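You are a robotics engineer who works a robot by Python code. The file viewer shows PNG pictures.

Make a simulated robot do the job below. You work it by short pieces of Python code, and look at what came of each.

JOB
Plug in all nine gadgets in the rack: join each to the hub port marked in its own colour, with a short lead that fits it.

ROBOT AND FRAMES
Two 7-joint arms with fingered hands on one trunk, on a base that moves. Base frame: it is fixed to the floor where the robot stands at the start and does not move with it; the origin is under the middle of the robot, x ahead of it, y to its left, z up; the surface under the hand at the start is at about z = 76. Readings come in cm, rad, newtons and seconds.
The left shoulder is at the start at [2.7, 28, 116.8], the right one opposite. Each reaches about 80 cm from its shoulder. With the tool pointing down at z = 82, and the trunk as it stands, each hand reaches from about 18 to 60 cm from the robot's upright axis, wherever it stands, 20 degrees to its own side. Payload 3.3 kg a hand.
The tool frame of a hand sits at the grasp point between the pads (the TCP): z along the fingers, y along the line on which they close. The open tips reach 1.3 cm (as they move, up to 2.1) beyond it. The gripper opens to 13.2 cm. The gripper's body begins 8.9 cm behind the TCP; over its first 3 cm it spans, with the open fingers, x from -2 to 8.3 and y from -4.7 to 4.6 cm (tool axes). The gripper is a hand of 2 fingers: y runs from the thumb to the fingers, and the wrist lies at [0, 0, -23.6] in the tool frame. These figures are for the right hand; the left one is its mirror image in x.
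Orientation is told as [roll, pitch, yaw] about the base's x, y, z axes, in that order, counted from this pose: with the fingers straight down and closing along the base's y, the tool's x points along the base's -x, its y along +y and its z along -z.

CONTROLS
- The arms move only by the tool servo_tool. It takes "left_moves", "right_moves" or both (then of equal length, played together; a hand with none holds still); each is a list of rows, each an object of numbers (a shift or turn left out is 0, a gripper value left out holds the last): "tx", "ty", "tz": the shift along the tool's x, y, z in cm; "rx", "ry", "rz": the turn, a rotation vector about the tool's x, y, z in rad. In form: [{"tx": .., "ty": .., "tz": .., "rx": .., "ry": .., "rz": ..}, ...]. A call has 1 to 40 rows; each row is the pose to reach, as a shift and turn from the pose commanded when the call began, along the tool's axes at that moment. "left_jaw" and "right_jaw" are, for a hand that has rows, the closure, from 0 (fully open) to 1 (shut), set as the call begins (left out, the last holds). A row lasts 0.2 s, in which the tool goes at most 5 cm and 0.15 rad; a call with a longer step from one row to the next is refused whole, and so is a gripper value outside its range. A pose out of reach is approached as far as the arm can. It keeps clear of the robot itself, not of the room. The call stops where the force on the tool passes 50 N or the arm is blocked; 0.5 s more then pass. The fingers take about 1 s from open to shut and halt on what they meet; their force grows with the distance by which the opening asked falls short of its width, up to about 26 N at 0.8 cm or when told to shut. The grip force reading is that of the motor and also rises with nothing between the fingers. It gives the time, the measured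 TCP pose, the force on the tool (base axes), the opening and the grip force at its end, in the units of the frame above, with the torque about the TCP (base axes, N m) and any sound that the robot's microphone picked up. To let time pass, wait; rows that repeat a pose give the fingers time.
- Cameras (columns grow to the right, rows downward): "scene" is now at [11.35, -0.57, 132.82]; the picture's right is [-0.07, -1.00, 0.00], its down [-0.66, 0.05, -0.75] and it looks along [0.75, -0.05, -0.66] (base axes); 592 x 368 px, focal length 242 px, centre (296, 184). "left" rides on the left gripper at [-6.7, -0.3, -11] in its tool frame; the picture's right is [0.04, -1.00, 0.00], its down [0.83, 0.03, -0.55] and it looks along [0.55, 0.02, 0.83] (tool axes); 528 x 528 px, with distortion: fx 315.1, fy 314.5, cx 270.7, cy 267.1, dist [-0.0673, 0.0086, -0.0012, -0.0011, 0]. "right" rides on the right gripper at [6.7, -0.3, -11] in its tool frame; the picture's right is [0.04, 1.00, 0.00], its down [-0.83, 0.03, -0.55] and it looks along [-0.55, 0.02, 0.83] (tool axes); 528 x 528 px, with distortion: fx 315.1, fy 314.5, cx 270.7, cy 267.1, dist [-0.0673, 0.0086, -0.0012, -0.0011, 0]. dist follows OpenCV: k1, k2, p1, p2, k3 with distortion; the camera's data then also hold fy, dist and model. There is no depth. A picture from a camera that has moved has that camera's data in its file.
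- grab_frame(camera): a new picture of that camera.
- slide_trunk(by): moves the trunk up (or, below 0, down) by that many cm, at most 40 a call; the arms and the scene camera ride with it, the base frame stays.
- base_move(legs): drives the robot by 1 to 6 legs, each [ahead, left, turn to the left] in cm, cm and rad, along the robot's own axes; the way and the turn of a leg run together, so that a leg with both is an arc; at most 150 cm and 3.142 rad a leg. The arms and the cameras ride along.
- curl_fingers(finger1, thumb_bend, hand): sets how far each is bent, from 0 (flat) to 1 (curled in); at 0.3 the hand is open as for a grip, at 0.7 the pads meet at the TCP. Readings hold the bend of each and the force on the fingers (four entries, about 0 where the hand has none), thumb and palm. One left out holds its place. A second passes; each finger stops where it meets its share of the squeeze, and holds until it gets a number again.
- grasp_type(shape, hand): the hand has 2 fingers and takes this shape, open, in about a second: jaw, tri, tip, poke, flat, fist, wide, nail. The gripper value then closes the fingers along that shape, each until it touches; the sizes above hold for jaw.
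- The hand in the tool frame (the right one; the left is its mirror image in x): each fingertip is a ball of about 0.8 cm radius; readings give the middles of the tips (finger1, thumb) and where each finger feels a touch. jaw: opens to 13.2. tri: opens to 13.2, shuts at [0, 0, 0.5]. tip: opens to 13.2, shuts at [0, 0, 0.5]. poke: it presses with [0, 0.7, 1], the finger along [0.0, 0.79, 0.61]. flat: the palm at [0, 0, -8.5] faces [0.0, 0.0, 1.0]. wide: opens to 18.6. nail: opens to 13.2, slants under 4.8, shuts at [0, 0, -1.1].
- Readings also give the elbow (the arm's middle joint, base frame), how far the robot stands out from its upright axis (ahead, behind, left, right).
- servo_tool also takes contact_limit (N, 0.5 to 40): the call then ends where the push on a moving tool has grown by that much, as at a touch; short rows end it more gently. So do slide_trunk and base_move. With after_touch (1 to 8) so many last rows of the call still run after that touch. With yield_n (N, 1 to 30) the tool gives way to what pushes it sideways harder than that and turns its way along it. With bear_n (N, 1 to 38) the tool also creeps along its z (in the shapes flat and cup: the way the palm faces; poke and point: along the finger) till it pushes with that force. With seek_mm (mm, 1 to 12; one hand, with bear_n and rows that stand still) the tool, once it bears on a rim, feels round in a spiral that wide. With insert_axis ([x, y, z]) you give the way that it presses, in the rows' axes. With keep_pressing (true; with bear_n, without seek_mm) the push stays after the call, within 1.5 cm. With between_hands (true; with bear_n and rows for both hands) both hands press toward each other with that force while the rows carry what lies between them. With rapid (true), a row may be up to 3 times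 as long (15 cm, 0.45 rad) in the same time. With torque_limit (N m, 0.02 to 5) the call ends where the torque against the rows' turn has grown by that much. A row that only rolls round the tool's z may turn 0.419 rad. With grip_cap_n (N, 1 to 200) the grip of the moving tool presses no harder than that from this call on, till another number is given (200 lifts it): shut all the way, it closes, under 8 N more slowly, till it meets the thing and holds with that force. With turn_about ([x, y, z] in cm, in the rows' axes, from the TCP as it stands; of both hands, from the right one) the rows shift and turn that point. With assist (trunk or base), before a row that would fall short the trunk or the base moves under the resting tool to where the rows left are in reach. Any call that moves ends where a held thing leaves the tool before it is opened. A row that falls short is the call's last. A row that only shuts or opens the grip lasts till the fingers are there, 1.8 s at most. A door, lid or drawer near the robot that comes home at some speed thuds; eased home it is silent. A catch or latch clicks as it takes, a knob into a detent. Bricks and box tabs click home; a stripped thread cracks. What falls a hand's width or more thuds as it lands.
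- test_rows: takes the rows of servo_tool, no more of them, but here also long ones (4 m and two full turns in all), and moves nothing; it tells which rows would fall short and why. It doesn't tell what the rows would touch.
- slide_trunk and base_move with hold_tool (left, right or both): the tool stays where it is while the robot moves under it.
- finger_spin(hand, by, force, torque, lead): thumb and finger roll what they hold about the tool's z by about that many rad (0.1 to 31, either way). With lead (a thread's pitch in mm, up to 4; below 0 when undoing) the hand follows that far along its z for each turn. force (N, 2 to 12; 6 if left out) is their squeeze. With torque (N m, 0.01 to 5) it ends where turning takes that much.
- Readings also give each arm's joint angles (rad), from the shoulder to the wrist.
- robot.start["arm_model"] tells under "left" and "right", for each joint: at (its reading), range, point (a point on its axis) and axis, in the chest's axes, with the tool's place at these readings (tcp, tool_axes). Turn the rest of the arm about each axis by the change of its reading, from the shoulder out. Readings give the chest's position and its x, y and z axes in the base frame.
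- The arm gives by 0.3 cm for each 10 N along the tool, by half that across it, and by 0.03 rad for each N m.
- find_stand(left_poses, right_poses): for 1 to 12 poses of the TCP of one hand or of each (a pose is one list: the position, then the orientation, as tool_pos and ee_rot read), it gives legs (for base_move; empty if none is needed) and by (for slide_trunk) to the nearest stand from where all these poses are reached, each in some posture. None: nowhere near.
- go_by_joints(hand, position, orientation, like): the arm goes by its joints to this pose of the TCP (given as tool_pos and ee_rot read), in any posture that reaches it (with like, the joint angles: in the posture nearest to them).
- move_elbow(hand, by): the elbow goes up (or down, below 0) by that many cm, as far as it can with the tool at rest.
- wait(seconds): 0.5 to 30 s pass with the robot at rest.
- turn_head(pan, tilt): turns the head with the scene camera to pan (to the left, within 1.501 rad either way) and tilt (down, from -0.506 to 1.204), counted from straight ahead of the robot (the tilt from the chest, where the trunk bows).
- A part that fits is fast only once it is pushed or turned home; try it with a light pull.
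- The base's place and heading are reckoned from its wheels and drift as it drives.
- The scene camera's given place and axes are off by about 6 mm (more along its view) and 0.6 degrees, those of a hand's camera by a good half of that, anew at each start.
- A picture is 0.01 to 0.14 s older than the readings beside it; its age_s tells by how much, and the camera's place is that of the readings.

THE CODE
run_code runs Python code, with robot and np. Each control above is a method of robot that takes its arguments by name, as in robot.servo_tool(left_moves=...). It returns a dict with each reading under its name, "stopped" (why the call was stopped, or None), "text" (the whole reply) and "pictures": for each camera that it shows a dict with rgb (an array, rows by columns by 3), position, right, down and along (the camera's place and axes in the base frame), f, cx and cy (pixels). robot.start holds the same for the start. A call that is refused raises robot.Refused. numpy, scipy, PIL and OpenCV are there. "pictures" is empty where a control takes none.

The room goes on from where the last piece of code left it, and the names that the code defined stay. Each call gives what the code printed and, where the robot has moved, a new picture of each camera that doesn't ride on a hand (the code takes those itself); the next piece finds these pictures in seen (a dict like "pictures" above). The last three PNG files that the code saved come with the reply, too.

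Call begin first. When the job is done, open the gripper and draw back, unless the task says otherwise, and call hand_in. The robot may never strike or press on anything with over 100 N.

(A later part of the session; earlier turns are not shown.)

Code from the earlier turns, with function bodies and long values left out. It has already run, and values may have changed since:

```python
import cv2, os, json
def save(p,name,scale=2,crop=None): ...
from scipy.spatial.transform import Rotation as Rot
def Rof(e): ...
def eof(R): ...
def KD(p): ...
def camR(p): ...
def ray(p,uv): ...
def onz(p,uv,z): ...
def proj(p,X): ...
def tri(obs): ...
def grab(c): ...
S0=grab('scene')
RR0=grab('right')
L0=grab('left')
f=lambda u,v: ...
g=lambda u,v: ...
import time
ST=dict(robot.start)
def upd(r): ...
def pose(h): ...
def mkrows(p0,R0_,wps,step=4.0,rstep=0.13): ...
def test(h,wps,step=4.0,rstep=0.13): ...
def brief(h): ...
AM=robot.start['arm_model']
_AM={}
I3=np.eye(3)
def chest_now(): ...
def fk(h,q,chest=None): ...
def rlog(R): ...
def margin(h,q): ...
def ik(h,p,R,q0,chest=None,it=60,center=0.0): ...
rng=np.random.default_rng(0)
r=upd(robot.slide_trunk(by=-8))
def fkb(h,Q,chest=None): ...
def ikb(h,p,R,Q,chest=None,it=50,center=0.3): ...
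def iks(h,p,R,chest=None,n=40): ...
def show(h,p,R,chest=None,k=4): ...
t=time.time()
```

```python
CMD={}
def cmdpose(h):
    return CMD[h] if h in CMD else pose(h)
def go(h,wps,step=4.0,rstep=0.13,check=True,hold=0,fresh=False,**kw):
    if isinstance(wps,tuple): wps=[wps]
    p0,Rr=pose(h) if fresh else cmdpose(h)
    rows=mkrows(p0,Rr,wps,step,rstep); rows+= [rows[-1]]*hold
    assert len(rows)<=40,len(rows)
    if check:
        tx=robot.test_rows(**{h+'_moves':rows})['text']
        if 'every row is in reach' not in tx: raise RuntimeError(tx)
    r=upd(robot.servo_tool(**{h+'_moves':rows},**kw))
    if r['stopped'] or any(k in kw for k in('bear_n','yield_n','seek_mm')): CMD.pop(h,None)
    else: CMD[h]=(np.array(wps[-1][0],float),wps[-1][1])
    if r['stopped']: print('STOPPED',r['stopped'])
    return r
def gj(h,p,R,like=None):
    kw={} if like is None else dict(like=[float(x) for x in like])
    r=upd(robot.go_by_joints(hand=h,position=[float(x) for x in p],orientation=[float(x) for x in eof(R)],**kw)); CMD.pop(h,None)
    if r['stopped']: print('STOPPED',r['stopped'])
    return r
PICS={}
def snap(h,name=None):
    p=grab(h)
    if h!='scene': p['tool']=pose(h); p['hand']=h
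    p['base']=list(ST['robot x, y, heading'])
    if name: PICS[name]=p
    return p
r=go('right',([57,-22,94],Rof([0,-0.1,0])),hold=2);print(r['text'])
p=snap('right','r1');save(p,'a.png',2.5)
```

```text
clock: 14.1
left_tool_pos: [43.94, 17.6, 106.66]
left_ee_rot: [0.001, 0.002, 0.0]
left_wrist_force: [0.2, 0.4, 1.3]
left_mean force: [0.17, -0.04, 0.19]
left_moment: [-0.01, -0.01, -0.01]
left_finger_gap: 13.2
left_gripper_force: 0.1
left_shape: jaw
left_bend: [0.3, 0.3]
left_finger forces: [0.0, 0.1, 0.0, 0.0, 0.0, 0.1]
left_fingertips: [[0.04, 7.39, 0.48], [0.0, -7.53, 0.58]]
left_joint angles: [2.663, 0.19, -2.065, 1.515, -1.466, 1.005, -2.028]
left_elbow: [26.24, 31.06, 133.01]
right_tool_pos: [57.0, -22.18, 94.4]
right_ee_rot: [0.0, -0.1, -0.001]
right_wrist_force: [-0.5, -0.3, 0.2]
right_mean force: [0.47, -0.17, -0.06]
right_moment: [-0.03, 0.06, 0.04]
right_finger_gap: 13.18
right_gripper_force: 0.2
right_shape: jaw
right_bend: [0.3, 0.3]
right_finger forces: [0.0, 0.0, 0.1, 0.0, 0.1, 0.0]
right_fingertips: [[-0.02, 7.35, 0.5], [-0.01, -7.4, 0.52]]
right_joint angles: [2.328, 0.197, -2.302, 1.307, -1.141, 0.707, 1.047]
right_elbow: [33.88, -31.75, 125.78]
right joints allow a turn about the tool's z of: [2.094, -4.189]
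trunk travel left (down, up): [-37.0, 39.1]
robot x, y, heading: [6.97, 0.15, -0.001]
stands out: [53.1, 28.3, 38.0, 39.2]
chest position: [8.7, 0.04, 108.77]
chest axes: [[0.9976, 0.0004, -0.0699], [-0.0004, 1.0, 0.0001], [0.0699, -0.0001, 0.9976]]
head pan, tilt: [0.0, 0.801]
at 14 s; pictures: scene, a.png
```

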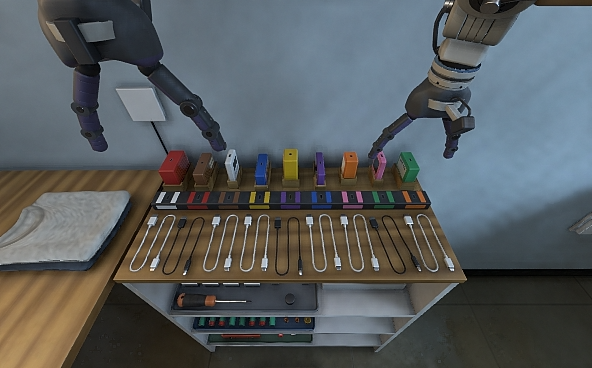

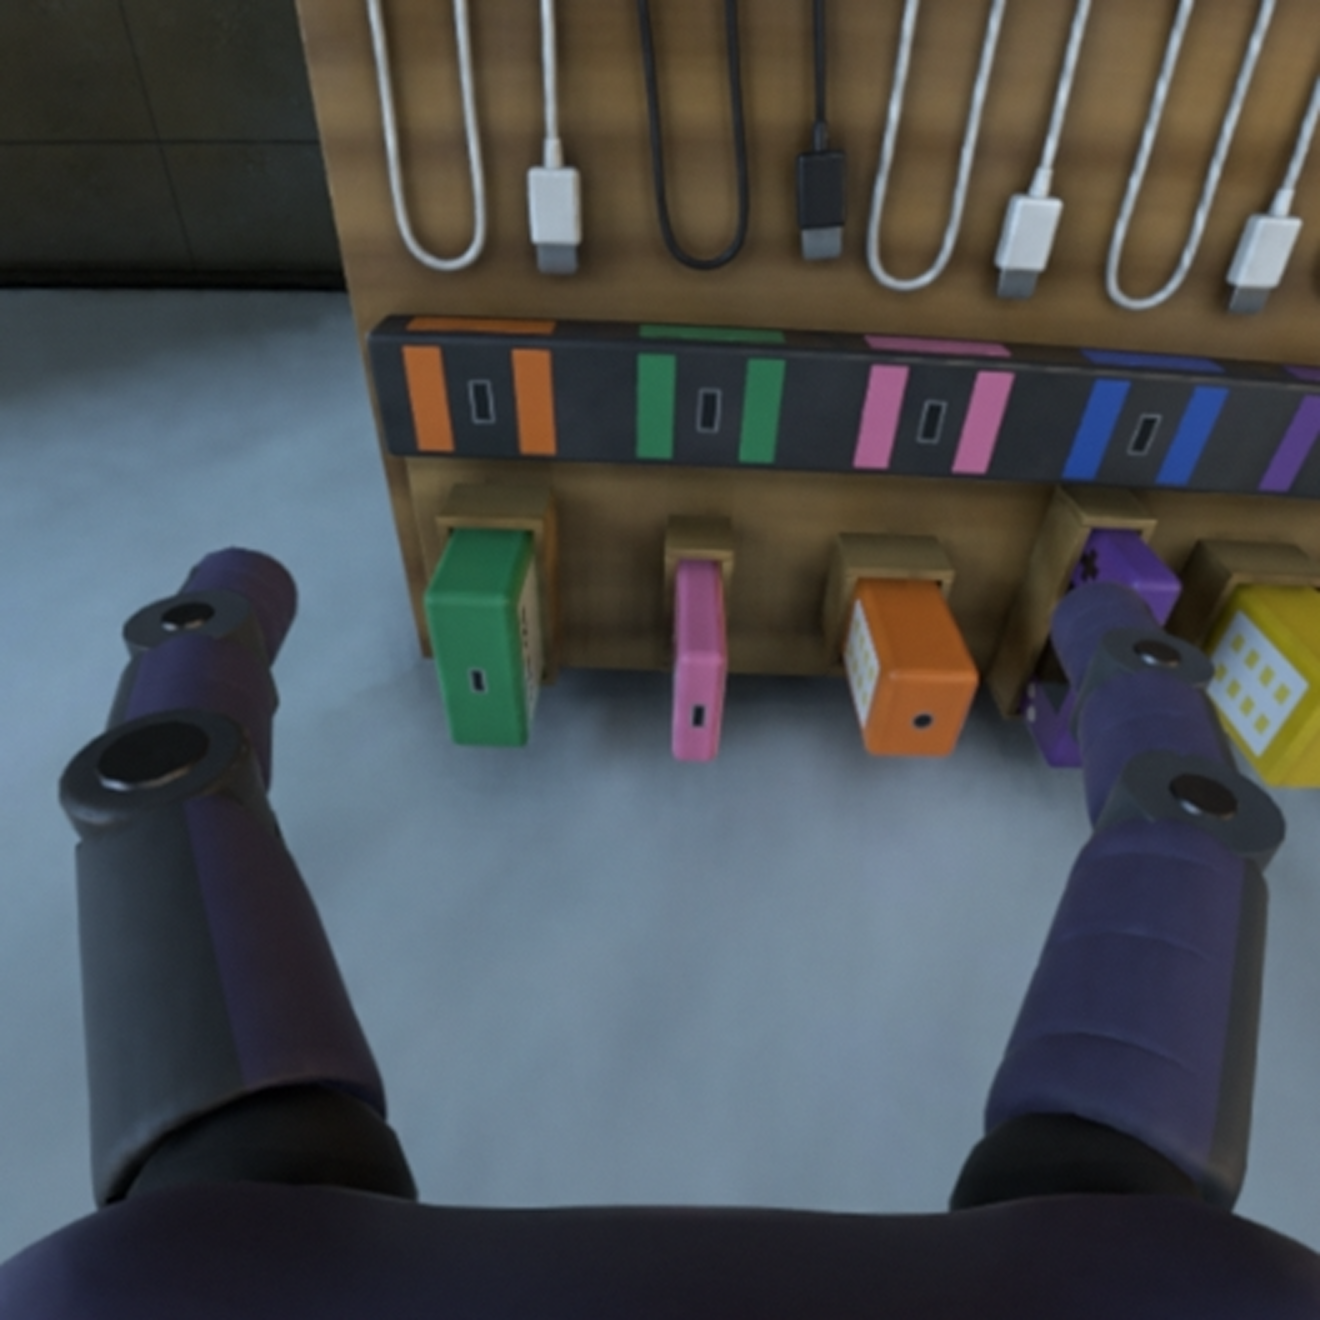

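```python
def settle(h,p,R,tol=0.06,n=3,**kw):
    p=np.array(p,float)
    for i in range(n):
        pm,Rm=pose(h)
        e=p-pm; w=rlog(Rm.T@R)
        if np.linalg.norm(e)<tol and np.linalg.norm(w)<0.006: break
        t=Rm.T@e
        row=dict(tx=float(t[0]),ty=float(t[1]),tz=float(t[2]),rx=float(w[0]),ry=float(w[1]),rz=float(w[2]))
        assert np.linalg.norm(e)<2 and np.linalg.norm(w)<0.1,(e,w)
        upd(robot.servo_tool(**{h+'_moves':[row,row]},**kw))
    CMD[h]=(p,R)
    return p-pose(h)[0]
go('right',([57,-8,94],Rof([0,-0.1,0])),hold=2);brief('right')
p=snap('right','r2');save(p,'a.png',2.5)
go('right',([47,-8,88],Rof([0,0.1,0])),hold=2);brief('right')
p=snap('right','r3');save(p,'b.png',2.5)
go('right',([47,-22,88],Rof([0,0.1,0])),hold=2);brief('right')
p=snap('right','r4');save(p,'c.png',2.5)
```

```text
right t 16.3 pos [57.03, -8.23, 93.81] rot [-0.002, -0.1, 0.001] F [1.0, -0.3, 0.3] gap 13.18 gf 0.1 stop None
right t 18.0 pos [46.94, -8.25, 87.86] rot [-0.006, 0.1, 0.0] F [0.4, 0.1, -0.3] gap 13.18 gf 0.0 stop None
right t 20.0 pos [46.89, -22.32, 88.19] rot [-0.004, 0.1, 0.0] F [-0.2, 0.2, 0.5] gap 13.18 gf 0.0 stop None
at 20 s; pictures: scene, a.png, b.png, c.png
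```

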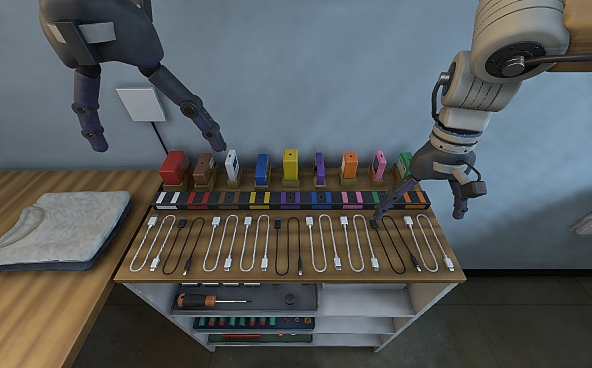

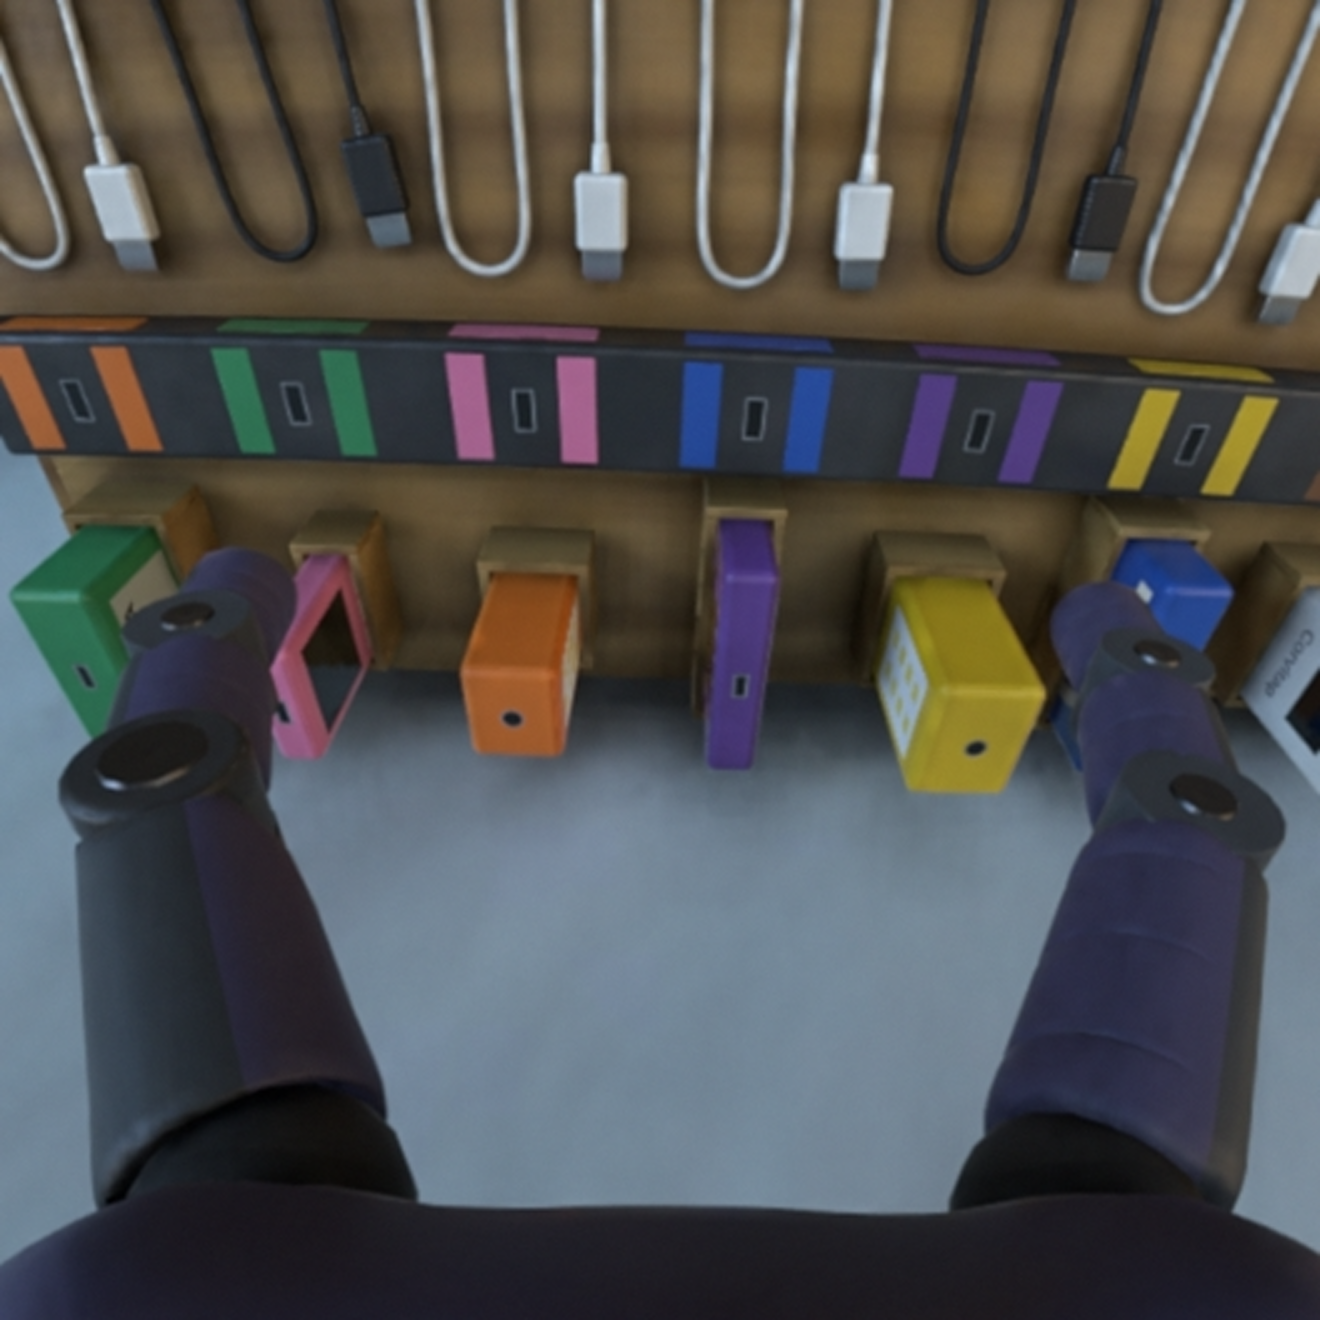

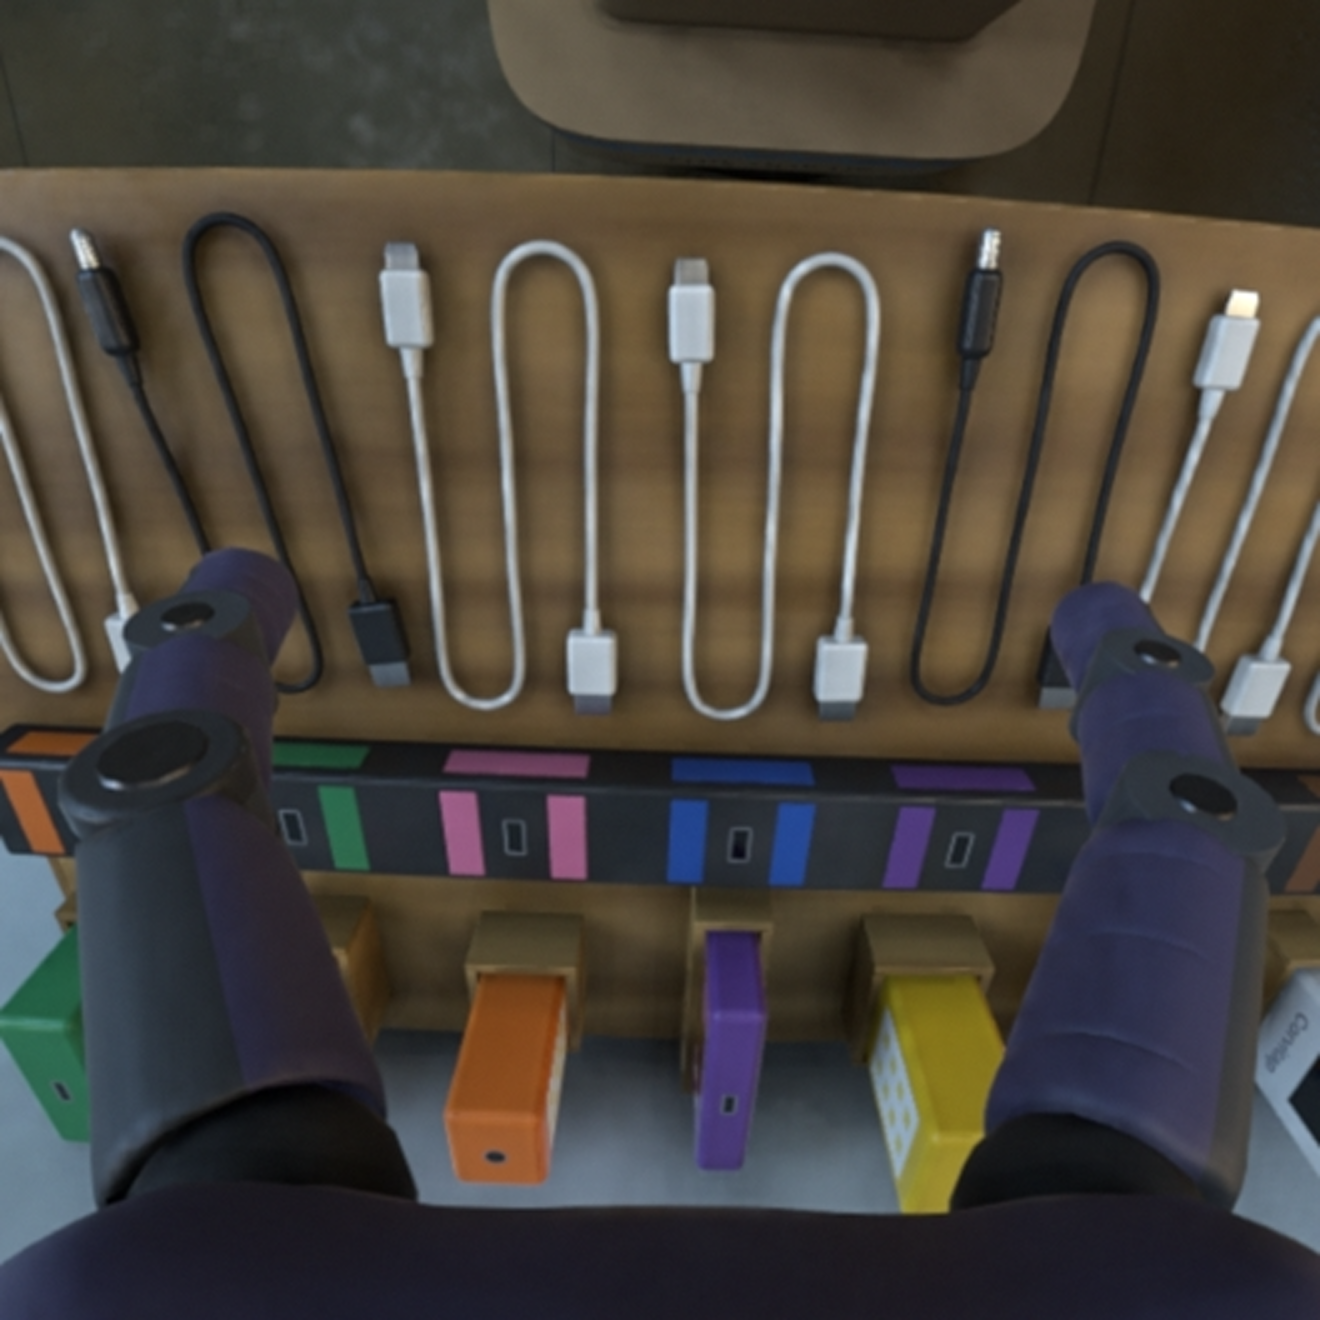

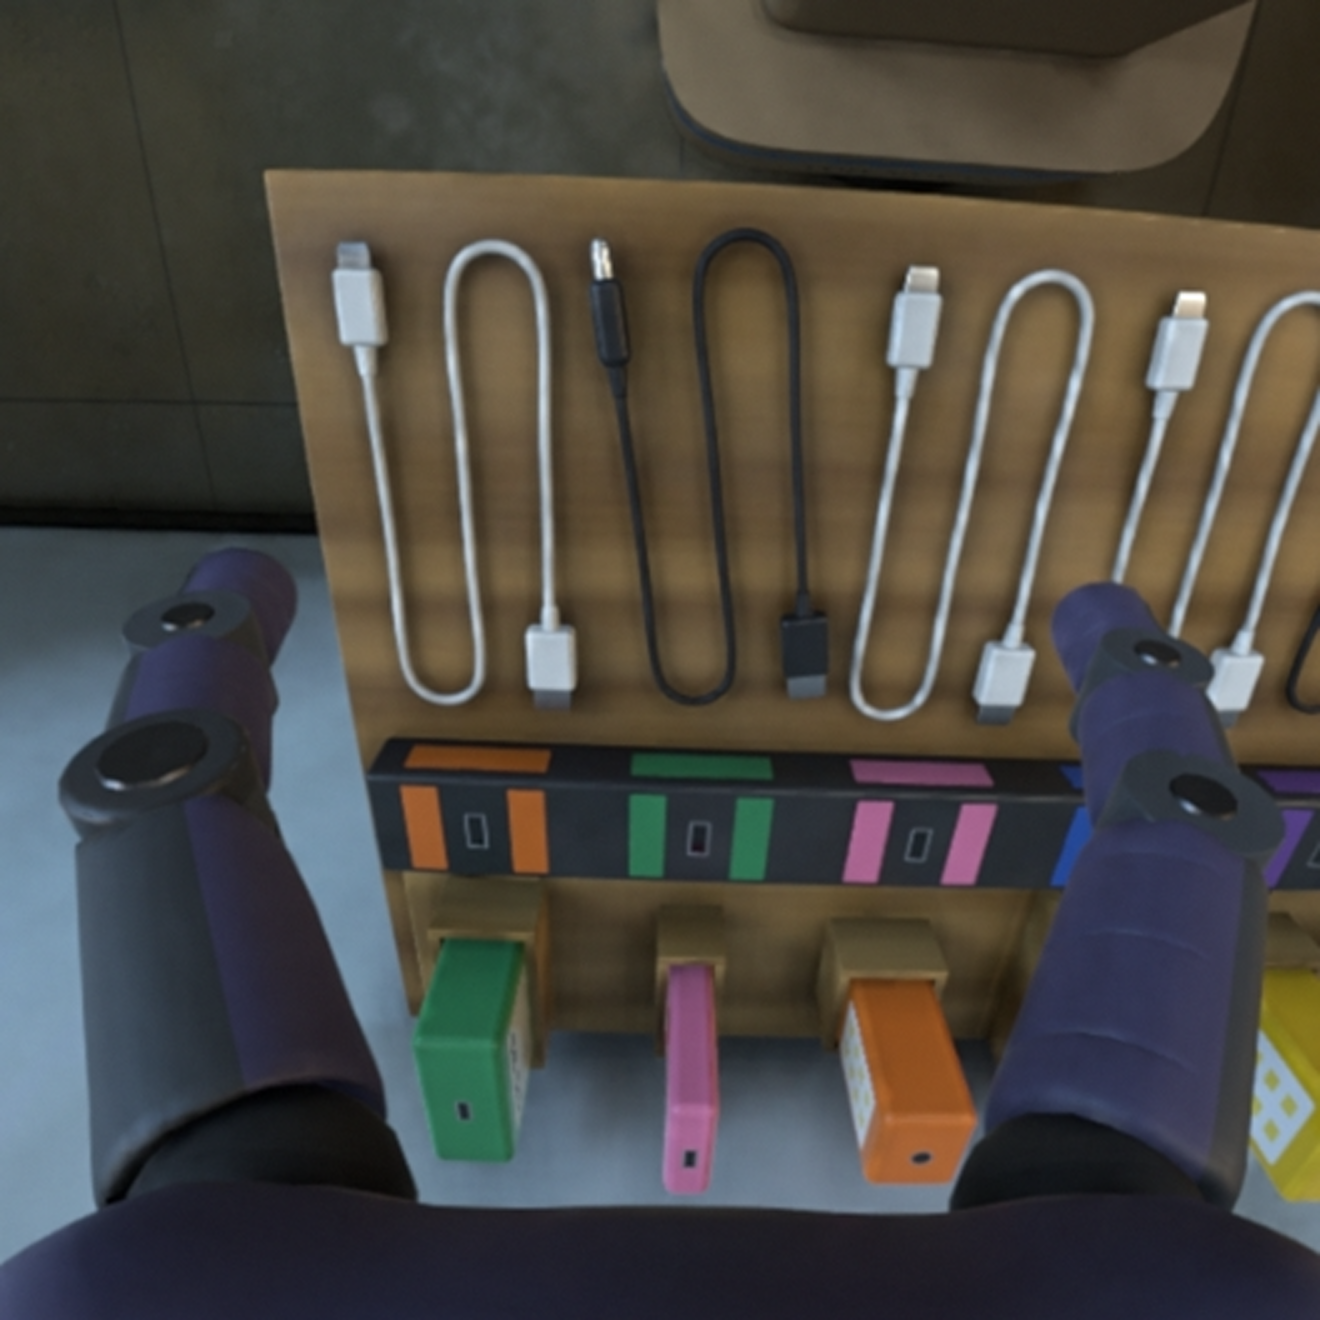

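```python
def Rz(a): return Rot.from_rotvec([0,0,a]).as_matrix()
def Ry(a): return Rot.from_rotvec([0,a,0]).as_matrix()
def Rx(a): return Rot.from_rotvec([a,0,0]).as_matrix()
go('right',([53,-20,93],Rz(0.7)@Rof([0,-0.1,0])),hold=2);snap('right','r5');brief('right')
go('right',([53,-14,93],Rz(-0.7)@Rof([0,-0.1,0])),hold=2);snap('right','r6');brief('right')
go('right',([45,-25,102],Rof([0,0,0])),hold=2);snap('right','r7');brief('right')
RL=Rof([0,-0.1,0])@Rz(np.pi)
o=iks('left',[47,22,104],RL);print(o[:2])
r=gj('left',[47,22,104],RL,like=o[0][1]);brief('left');print(ST['left_joint angles'])
snap('left','l0')
go('left',([57,24,94],RL),hold=2);brief('left');save(snap('left','l1'),'a.png',2.5)
go('left',([57,10,94],RL),hold=2);brief('left');save(snap('left','l2'),'b.png',2.5)
```

```text
right t 21.7 pos [53.01, -20.15, 92.98] rot [-0.001, -0.106, 0.699] F [-0.3, -0.5, 0.3] gap 13.18 gf 0.1 stop None
right t 25.2 pos [52.82, -14.22, 92.98] rot [-0.002, -0.101, -0.699] F [0.3, -0.1, 0.5] gap 13.18 gf 0.0 stop None
right t 27.6 pos [44.7, -25.23, 101.98] rot [0.003, -0.004, -0.002] F [0.1, 0.4, 0.2] gap 13.18 gf 0.1 stop None
[(np.float64(0.2318980885367472), array([ 2.68 ,  0.32 , -2.207,  1.667, -1.234,  0.85 ,  1.2  ]), array([ 26.006,  35.041, 132.552]))]
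left t 31.6 pos [47.03, 22.11, 103.9] rot [-0.002, 0.103, 3.139] F [-0.6, 1.6, -0.7] gap 13.2 gf 0.1 stop None
[2.676, 0.339, -2.166, 1.676, -1.279, 0.834, 1.19]
left t 33.0 pos [56.73, 23.99, 94.12] rot [-0.003, 0.095, 3.14] F [0.1, -0.1, 0.2] gap 13.2 gf 0.1 stop None
left t 34.6 pos [56.83, 9.96, 94.1] rot [0.001, 0.096, -3.142] F [0.0, 0.5, 0.9] gap 13.2 gf 0.0 stop None
at 35 s; pictures: scene, a.png, b.png
```

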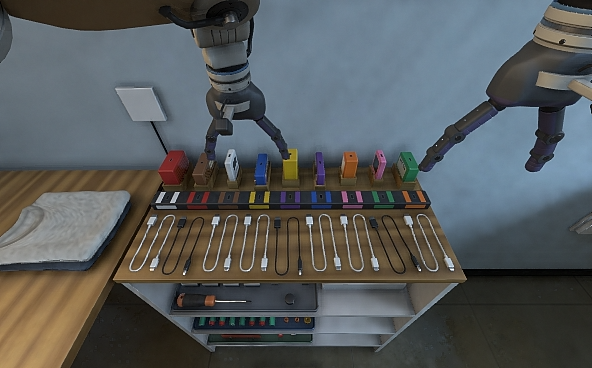

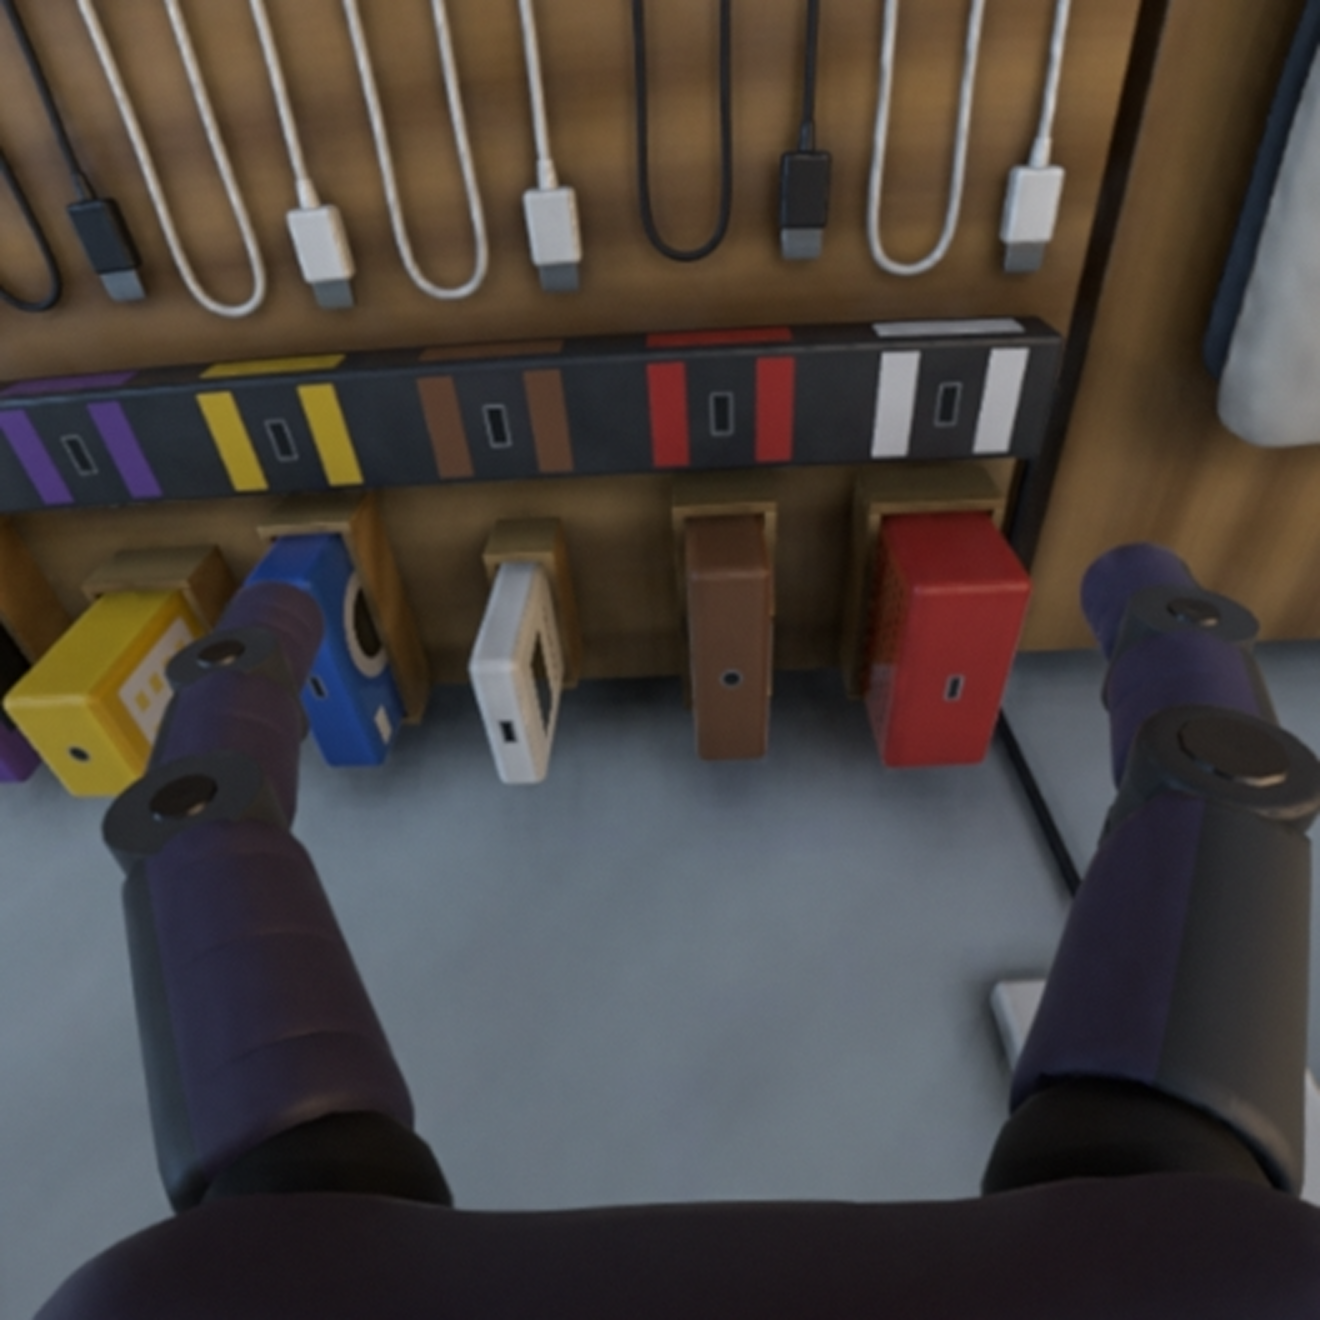

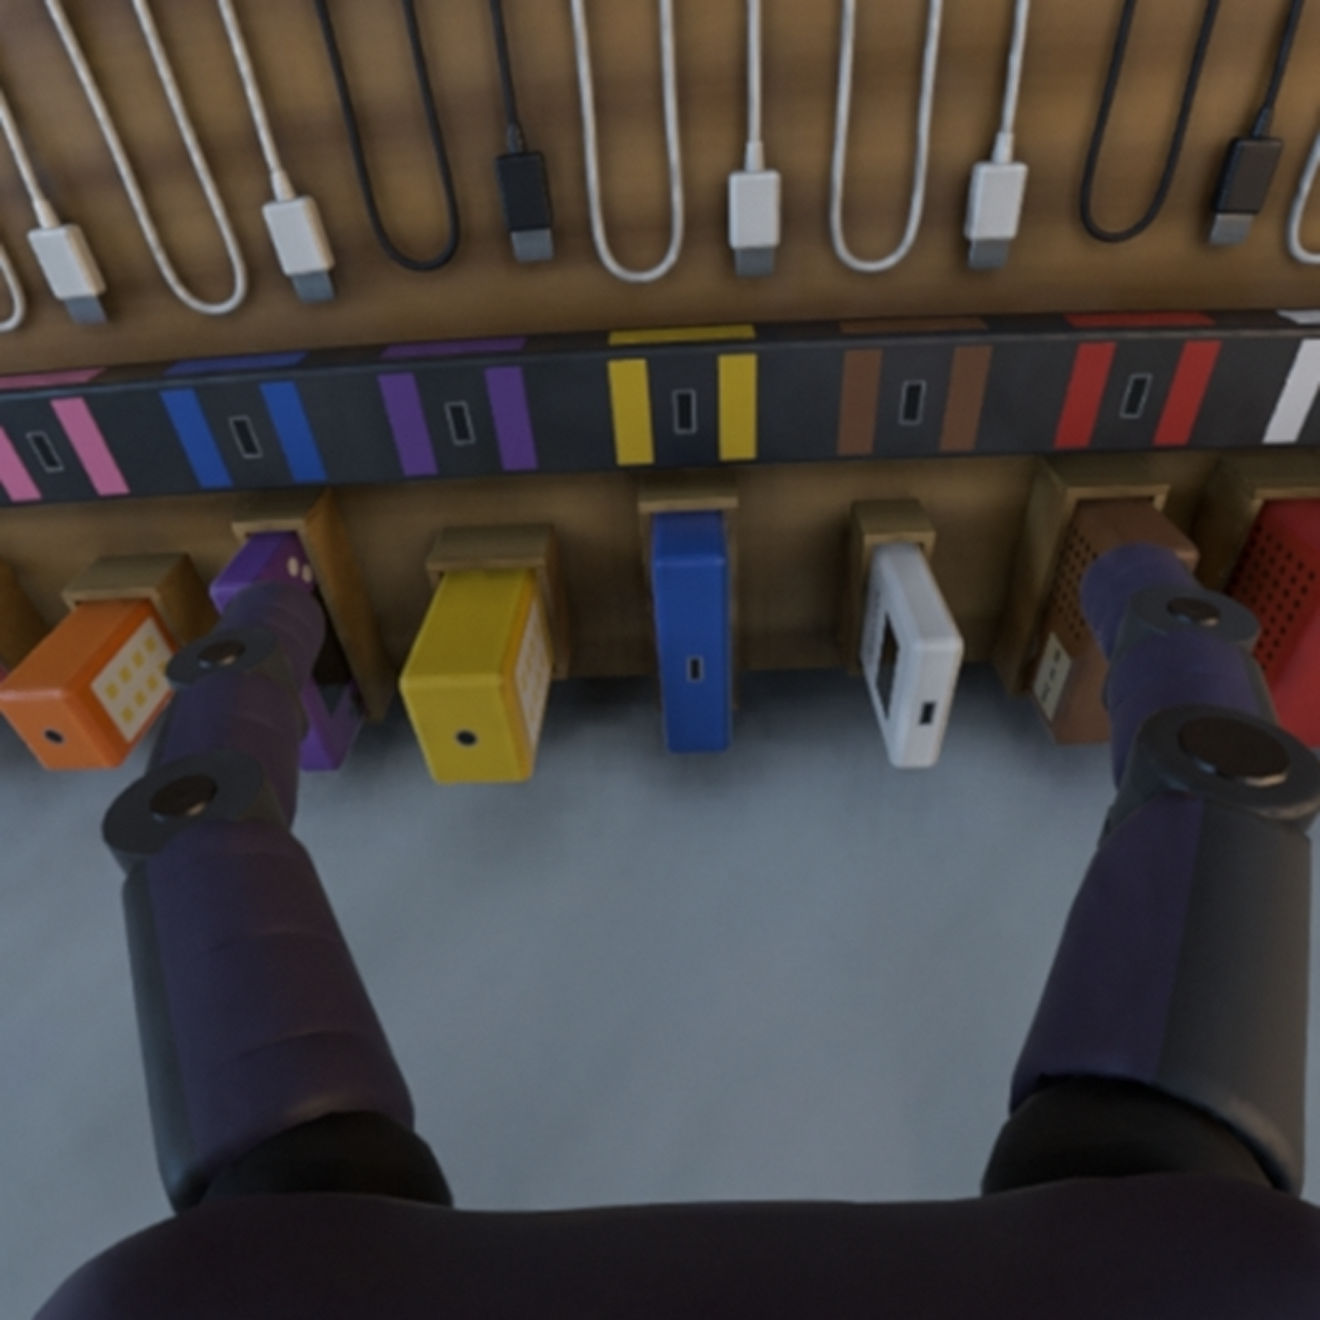

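```python
RL2=Rof([0,0.1,0])@Rz(np.pi)
go('left',([47,10,88],RL2),hold=2);brief('left');save(snap('left','l3'),'a.png',2.5)
go('left',([47,25,88],RL2),hold=2);brief('left');save(snap('left','l4'),'b.png',2.5)
go('left',([53,22,93],Rz(-0.7)@RL),hold=2);brief('left');snap('left','l5')
go('left',([53,16,93],Rz(0.7)@RL),hold=2);brief('left');snap('left','l6')
go('left',([45,25,102],RL),hold=2);brief('left');snap('left','l7')
def rect(p,z,x0,x1,y0,y1,res=0.025):
    # rows: x from x1 (top) to x0 ; cols: y from y1 (left) to y0
    xs=np.arange(x1,x0,-res);ys=np.arange(y1,y0,-res)
    X,Y=np.meshgrid(xs,ys,indexing='ij')
    Pw=np.stack([X,Y,np.full_like(X,z)],-1)
    Pc=(Pw-p['position'])@camR(p); K,D=KD(p)
    a=Pc[...,0]/Pc[...,2];b=Pc[...,1]/Pc[...,2];r2=a*a+b*b
    rad=1+D[0]*r2+D[1]*r2*r2
    u=K[0,0]*(a*rad+2*D[2]*a*b+D[3]*(r2+2*a*a))+K[0,2];v=K[1,1]*(b*rad+D[2]*(r2+2*b*b)+2*D[3]*a*b)+K[1,2]
    u[(Pc[...,2]<=0)|(r2>2.2)]=-100
    return cv2.remap(p['rgb'],u.astype(np.float32),v.astype(np.float32),cv2.INTER_CUBIC)
names=[k for k in PICS]
save(np.vstack([rect(PICS[k],78,56,62.5,-36,38,0.05) for k in names]),'c.png',1);print(names)
```

```text
left t 35.7 pos [46.62, 9.87, 88.21] rot [-0.003, -0.095, 3.141] F [0.3, -0.3, -0.7] gap 13.2 gf 0.1 stop None
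left t 37.1 pos [46.91, 24.9, 87.77] rot [0.002, -0.104, 3.14] F [0.6, -0.1, 0.1] gap 13.2 gf 0.1 stop None
left t 38.8 pos [52.9, 21.81, 92.98] rot [0.005, 0.1, 2.443] F [0.5, 0.0, -0.3] gap 13.2 gf 0.0 stop None
left t 41.5 pos [53.11, 15.8, 93.06] rot [-0.003, 0.097, -2.439] F [-0.2, -0.1, -0.3] gap 13.2 gf 0.0 stop None
left t 43.3 pos [45.0, 24.87, 102.0] rot [-0.001, 0.101, 3.141] F [0.3, 1.0, 0.0] gap 13.2 gf 0.0 stop None
['r1', 'r2', 'r3', 'r4', 'r5', 'r6', 'r7', 'l0', 'l1', 'l2', 'l3', 'l4', 'l5', 'l6', 'l7']
at 43 s; pictures: scene, a.png, b.png, c.png
```

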